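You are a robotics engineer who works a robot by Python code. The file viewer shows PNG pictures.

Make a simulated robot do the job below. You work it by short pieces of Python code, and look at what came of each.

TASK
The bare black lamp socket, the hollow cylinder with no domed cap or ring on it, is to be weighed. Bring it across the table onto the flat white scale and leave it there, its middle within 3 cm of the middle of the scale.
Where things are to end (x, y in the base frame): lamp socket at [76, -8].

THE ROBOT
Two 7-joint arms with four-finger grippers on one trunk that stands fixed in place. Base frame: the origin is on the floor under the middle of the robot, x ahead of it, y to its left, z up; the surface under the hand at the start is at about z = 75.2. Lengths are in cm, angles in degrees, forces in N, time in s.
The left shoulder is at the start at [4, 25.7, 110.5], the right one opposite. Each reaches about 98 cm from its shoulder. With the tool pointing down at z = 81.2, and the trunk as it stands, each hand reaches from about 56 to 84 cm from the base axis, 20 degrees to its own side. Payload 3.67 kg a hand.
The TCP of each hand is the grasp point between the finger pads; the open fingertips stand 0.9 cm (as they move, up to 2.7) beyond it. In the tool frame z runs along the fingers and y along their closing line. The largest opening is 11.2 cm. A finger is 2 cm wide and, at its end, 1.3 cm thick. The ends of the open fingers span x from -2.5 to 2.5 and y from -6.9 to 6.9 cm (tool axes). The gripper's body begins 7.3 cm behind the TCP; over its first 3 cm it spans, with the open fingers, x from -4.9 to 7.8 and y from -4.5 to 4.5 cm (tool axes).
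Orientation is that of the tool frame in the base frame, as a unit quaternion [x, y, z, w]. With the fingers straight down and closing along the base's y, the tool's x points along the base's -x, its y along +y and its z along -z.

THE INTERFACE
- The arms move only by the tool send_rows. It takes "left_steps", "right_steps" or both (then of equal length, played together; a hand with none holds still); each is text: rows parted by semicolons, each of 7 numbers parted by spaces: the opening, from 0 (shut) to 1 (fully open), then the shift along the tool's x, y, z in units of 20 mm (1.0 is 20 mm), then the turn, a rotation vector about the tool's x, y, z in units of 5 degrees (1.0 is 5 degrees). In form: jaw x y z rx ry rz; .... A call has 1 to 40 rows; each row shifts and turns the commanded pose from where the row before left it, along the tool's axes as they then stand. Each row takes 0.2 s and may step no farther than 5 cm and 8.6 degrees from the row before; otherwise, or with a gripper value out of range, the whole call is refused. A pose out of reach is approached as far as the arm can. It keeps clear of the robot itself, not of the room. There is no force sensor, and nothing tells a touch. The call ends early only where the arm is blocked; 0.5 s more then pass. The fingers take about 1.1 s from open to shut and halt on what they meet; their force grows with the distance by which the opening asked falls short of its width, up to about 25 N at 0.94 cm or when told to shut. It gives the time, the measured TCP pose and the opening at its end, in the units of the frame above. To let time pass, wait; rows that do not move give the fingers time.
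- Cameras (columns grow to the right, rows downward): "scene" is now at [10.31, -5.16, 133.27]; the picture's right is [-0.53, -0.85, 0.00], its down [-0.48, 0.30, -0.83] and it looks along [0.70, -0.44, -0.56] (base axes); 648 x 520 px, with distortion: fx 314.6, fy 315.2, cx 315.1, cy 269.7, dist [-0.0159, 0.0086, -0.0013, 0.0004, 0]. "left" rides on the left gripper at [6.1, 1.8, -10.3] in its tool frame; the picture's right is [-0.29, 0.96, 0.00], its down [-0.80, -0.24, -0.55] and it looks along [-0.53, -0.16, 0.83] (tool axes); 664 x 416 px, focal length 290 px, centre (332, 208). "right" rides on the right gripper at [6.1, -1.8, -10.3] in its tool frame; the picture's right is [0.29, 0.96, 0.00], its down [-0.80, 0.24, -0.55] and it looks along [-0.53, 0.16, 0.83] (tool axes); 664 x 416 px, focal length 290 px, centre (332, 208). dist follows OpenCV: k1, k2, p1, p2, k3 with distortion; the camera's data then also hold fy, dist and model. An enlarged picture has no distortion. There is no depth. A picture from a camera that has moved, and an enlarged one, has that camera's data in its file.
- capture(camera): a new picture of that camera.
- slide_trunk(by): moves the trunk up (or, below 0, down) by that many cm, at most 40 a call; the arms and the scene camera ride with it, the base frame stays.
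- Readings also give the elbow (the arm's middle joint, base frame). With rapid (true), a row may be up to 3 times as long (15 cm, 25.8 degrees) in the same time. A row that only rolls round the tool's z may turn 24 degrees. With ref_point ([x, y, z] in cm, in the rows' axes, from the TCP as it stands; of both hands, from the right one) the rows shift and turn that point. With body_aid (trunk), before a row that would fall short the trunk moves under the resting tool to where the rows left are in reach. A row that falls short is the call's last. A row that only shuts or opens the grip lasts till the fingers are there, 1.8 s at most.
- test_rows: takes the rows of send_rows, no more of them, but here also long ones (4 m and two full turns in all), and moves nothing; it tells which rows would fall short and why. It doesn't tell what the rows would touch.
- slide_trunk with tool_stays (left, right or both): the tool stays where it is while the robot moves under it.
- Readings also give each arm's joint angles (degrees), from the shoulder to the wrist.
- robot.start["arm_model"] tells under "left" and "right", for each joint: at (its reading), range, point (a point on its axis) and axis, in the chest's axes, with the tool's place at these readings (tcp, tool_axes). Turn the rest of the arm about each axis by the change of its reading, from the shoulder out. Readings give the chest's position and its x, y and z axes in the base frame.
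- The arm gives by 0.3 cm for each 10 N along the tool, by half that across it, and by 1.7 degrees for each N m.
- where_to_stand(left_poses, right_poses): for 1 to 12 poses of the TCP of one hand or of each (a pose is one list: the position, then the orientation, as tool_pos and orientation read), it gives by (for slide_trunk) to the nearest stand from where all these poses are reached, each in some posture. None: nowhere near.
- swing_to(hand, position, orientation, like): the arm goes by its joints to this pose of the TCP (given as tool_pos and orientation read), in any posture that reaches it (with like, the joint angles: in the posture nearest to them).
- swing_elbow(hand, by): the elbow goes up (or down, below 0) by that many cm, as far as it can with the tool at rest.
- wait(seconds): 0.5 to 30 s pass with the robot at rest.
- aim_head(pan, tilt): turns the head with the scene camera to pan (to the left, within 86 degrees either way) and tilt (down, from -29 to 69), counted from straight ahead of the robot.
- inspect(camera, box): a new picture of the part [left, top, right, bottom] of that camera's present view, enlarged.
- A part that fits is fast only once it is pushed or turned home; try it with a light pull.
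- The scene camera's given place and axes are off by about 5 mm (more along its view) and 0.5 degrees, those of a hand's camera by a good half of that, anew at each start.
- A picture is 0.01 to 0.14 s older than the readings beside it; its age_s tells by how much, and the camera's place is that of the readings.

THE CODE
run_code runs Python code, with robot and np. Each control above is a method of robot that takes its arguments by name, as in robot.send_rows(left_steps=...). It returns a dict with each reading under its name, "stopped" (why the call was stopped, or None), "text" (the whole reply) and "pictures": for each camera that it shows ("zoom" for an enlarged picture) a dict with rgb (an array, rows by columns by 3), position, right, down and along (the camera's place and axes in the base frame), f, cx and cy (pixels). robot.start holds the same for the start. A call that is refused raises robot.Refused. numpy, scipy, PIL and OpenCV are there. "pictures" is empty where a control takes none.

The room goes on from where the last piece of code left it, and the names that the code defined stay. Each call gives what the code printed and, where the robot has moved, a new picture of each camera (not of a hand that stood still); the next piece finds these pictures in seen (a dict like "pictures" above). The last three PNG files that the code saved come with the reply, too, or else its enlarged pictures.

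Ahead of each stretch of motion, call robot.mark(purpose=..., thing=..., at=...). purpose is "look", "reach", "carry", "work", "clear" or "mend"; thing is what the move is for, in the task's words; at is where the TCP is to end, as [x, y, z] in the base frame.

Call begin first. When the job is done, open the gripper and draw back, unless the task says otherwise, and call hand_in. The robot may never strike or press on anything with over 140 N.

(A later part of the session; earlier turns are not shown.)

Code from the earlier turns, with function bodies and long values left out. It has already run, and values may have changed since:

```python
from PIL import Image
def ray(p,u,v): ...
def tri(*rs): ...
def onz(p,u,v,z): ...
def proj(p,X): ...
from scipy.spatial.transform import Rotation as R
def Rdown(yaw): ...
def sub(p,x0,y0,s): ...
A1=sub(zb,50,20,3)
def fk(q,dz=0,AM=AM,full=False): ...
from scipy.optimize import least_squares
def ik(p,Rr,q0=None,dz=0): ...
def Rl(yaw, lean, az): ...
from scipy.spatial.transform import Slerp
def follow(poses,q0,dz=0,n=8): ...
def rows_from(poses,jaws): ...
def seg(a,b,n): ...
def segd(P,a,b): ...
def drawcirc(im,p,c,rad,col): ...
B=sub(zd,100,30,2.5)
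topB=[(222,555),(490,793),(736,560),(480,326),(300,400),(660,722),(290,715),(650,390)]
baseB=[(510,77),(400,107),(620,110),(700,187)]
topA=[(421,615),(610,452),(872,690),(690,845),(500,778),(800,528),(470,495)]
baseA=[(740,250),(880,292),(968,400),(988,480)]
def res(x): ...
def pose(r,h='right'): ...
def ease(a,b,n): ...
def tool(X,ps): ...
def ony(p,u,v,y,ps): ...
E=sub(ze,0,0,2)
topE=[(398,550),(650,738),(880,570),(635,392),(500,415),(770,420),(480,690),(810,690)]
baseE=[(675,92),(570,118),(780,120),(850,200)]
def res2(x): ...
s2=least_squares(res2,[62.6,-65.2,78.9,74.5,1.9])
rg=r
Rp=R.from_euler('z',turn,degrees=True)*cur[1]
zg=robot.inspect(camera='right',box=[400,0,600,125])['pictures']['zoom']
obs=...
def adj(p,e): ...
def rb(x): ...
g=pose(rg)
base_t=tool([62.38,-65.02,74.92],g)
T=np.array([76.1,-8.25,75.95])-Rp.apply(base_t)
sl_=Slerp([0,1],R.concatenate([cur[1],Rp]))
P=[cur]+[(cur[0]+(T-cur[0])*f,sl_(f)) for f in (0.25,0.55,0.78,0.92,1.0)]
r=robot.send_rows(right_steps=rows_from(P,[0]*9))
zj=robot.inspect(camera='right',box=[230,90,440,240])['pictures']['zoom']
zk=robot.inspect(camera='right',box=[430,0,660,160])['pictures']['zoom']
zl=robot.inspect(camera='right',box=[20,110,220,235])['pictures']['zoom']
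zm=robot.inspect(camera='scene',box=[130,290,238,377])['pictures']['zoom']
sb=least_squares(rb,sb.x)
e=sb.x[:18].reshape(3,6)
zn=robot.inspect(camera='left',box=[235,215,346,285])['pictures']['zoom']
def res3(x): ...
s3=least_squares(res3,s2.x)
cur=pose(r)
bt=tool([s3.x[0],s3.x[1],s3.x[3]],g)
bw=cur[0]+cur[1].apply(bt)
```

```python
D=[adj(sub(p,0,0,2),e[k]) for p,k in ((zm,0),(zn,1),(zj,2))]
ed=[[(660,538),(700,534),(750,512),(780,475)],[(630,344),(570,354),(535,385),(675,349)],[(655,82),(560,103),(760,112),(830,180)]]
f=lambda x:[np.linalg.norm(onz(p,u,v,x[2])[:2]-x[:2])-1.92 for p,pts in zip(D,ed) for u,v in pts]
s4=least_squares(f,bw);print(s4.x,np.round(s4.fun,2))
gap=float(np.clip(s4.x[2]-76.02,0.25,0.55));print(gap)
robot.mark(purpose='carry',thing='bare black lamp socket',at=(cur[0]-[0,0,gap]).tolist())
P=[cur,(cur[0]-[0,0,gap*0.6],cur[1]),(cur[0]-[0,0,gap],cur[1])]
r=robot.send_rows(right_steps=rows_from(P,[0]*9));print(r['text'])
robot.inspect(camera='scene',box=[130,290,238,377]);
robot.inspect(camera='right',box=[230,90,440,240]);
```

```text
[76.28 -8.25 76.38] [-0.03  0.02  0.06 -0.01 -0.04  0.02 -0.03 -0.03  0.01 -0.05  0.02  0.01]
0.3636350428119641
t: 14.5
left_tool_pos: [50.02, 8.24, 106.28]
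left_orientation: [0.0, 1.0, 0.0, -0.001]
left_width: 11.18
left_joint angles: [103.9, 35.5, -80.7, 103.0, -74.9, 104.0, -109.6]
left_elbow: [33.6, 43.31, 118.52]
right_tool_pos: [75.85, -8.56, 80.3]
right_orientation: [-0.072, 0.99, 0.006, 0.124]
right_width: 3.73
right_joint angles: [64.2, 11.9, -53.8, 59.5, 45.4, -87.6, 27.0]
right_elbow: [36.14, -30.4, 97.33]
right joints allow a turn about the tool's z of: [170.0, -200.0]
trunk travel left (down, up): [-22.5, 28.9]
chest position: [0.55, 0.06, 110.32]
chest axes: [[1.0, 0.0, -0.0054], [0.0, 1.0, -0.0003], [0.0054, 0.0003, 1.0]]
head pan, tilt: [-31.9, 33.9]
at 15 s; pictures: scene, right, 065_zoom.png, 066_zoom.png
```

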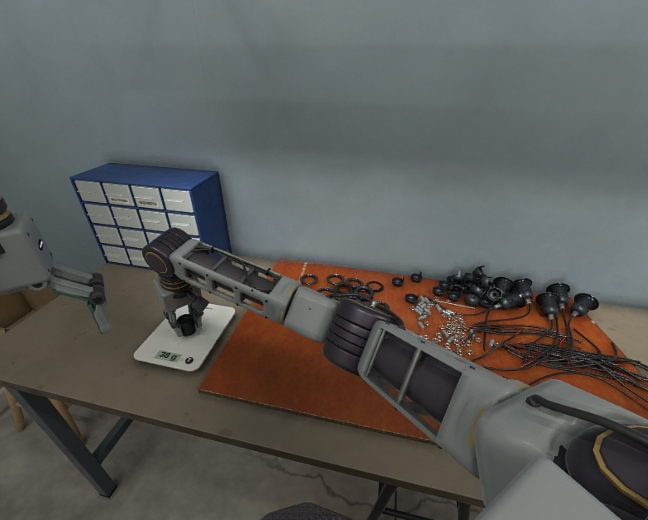

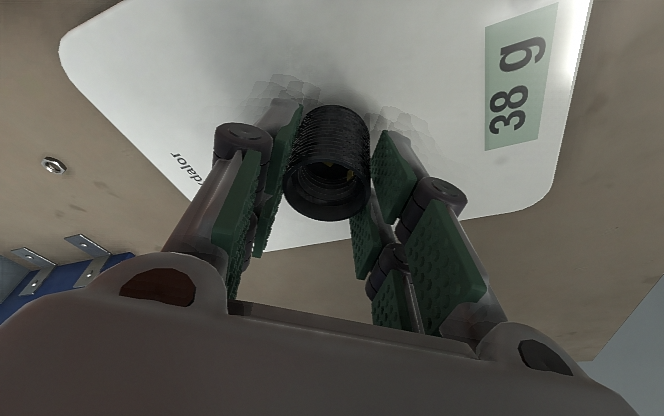

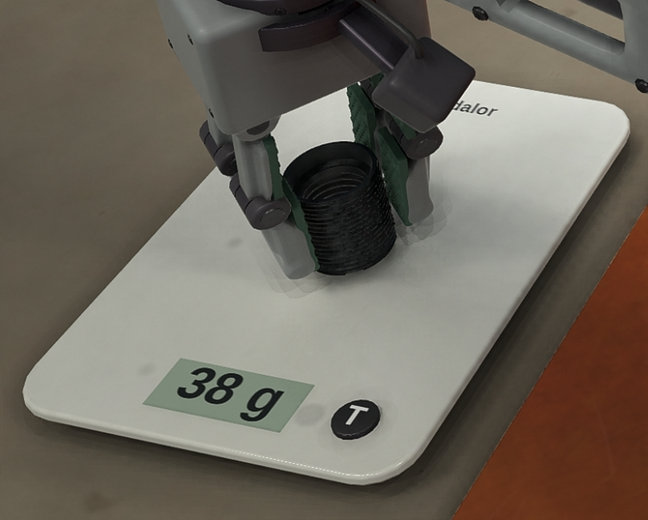

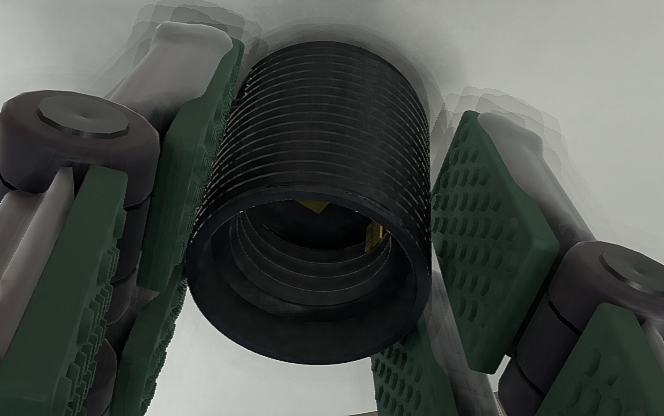

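```python
cur=pose(r)
end=cur[0]+np.array([-4.5,-2.0,12])
P=[cur,cur]+[(cur[0]+np.array(d),cur[1]) for d in ([-0.2,0,0.9],[-0.6,-0.1,2.8],[-1.4,-0.3,5.6],[-2.7,-0.9,8.6],[-3.9,-1.6,10.9],[-4.5,-2,12])]
rs=rows_from(P,[0.65]+[1]*9)
tt=robot.test_rows(right_steps=rs)['text'];print(tt)
if 'every row is in reach' in tt:
    robot.mark(purpose='clear',thing='bare black lamp socket',at=end.tolist())
    r=robot.send_rows(right_steps=rs);print(r['text'])
    zo=robot.inspect(camera='scene',box=[115,280,255,390])['pictures']['zoom']
    zp=robot.inspect(camera='left',box=[210,180,386,290])['pictures']['zoom']
    zq=robot.inspect(camera='scene',box=[290,240,490,400])['pictures']['zoom']
```

```text
every row is in reach
t: 16.8
left_tool_pos: [50.03, 8.23, 106.27]
left_orientation: [0.0, 1.0, 0.0, -0.001]
left_width: 11.18
left_joint angles: [103.8, 35.5, -80.8, 103.1, -75.0, 103.9, -109.6]
left_elbow: [33.69, 43.47, 118.42]
right_tool_pos: [71.55, -10.32, 92.28]
right_orientation: [-0.072, 0.99, 0.006, 0.123]
right_width: 11.18
right_joint angles: [67.6, 18.3, -49.5, 76.0, 50.0, -102.1, 32.1]
right_elbow: [36.4, -34.06, 99.45]
right joints allow a turn about the tool's z of: [170.0, -210.0]
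trunk travel left (down, up): [-22.5, 28.9]
chest position: [0.59, 0.06, 110.52]
chest axes: [[1.0, 0.0, -0.0053], [0.0, 1.0, -0.0002], [0.0053, 0.0002, 1.0]]
head pan, tilt: [-31.9, 33.9]
at 17 s; pictures: scene, right, 070_zoom.png, 071_zoom.png, 072_zoom.png
```

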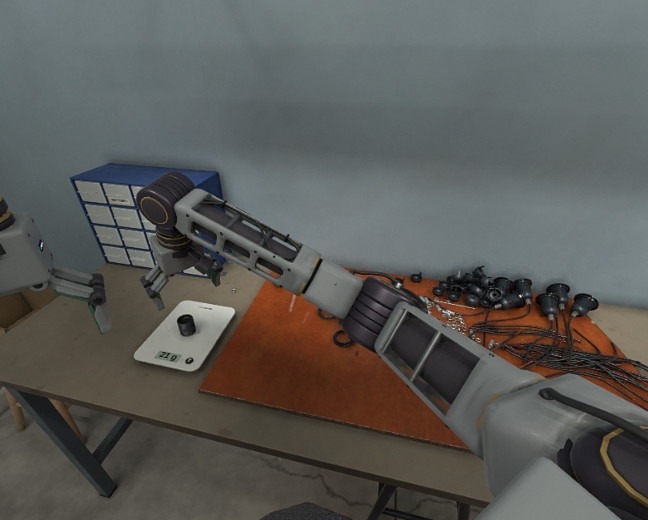

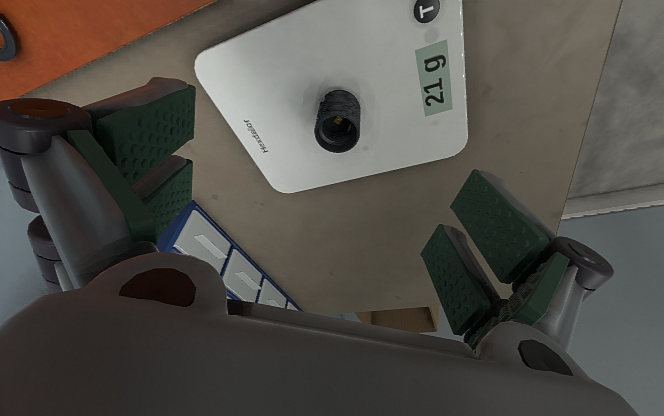

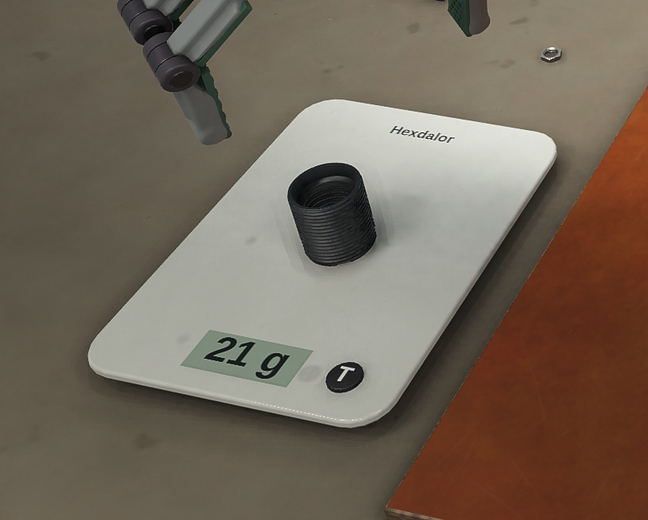

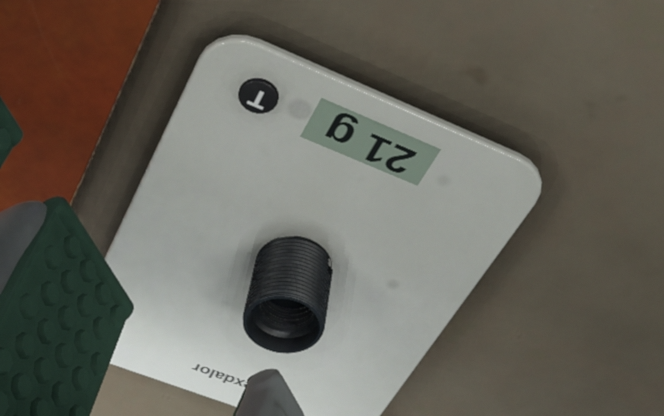

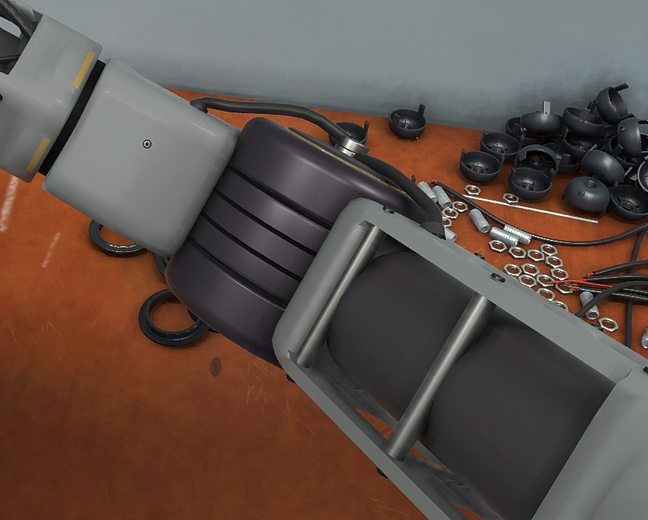

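```python
X,er=tri(ray(adj(zo,e[0]),325,186),ray(adj(zp,e[1]),284,323),ray(adj(seen['right'],e[2]),337,135));print(X,er,np.linalg.norm(X[:2]-[76.05,-8.4]),np.linalg.norm(X[:2]-[76,-8]))
```

```text
[76.14 -8.37 80.07] [0.05, 0.04, 0.01] 0.09689613893349729 0.39991209776874476
at 17 s; pictures: none, as the robot has not moved
```

Request:
hand_in()

```text
Handed in.
```

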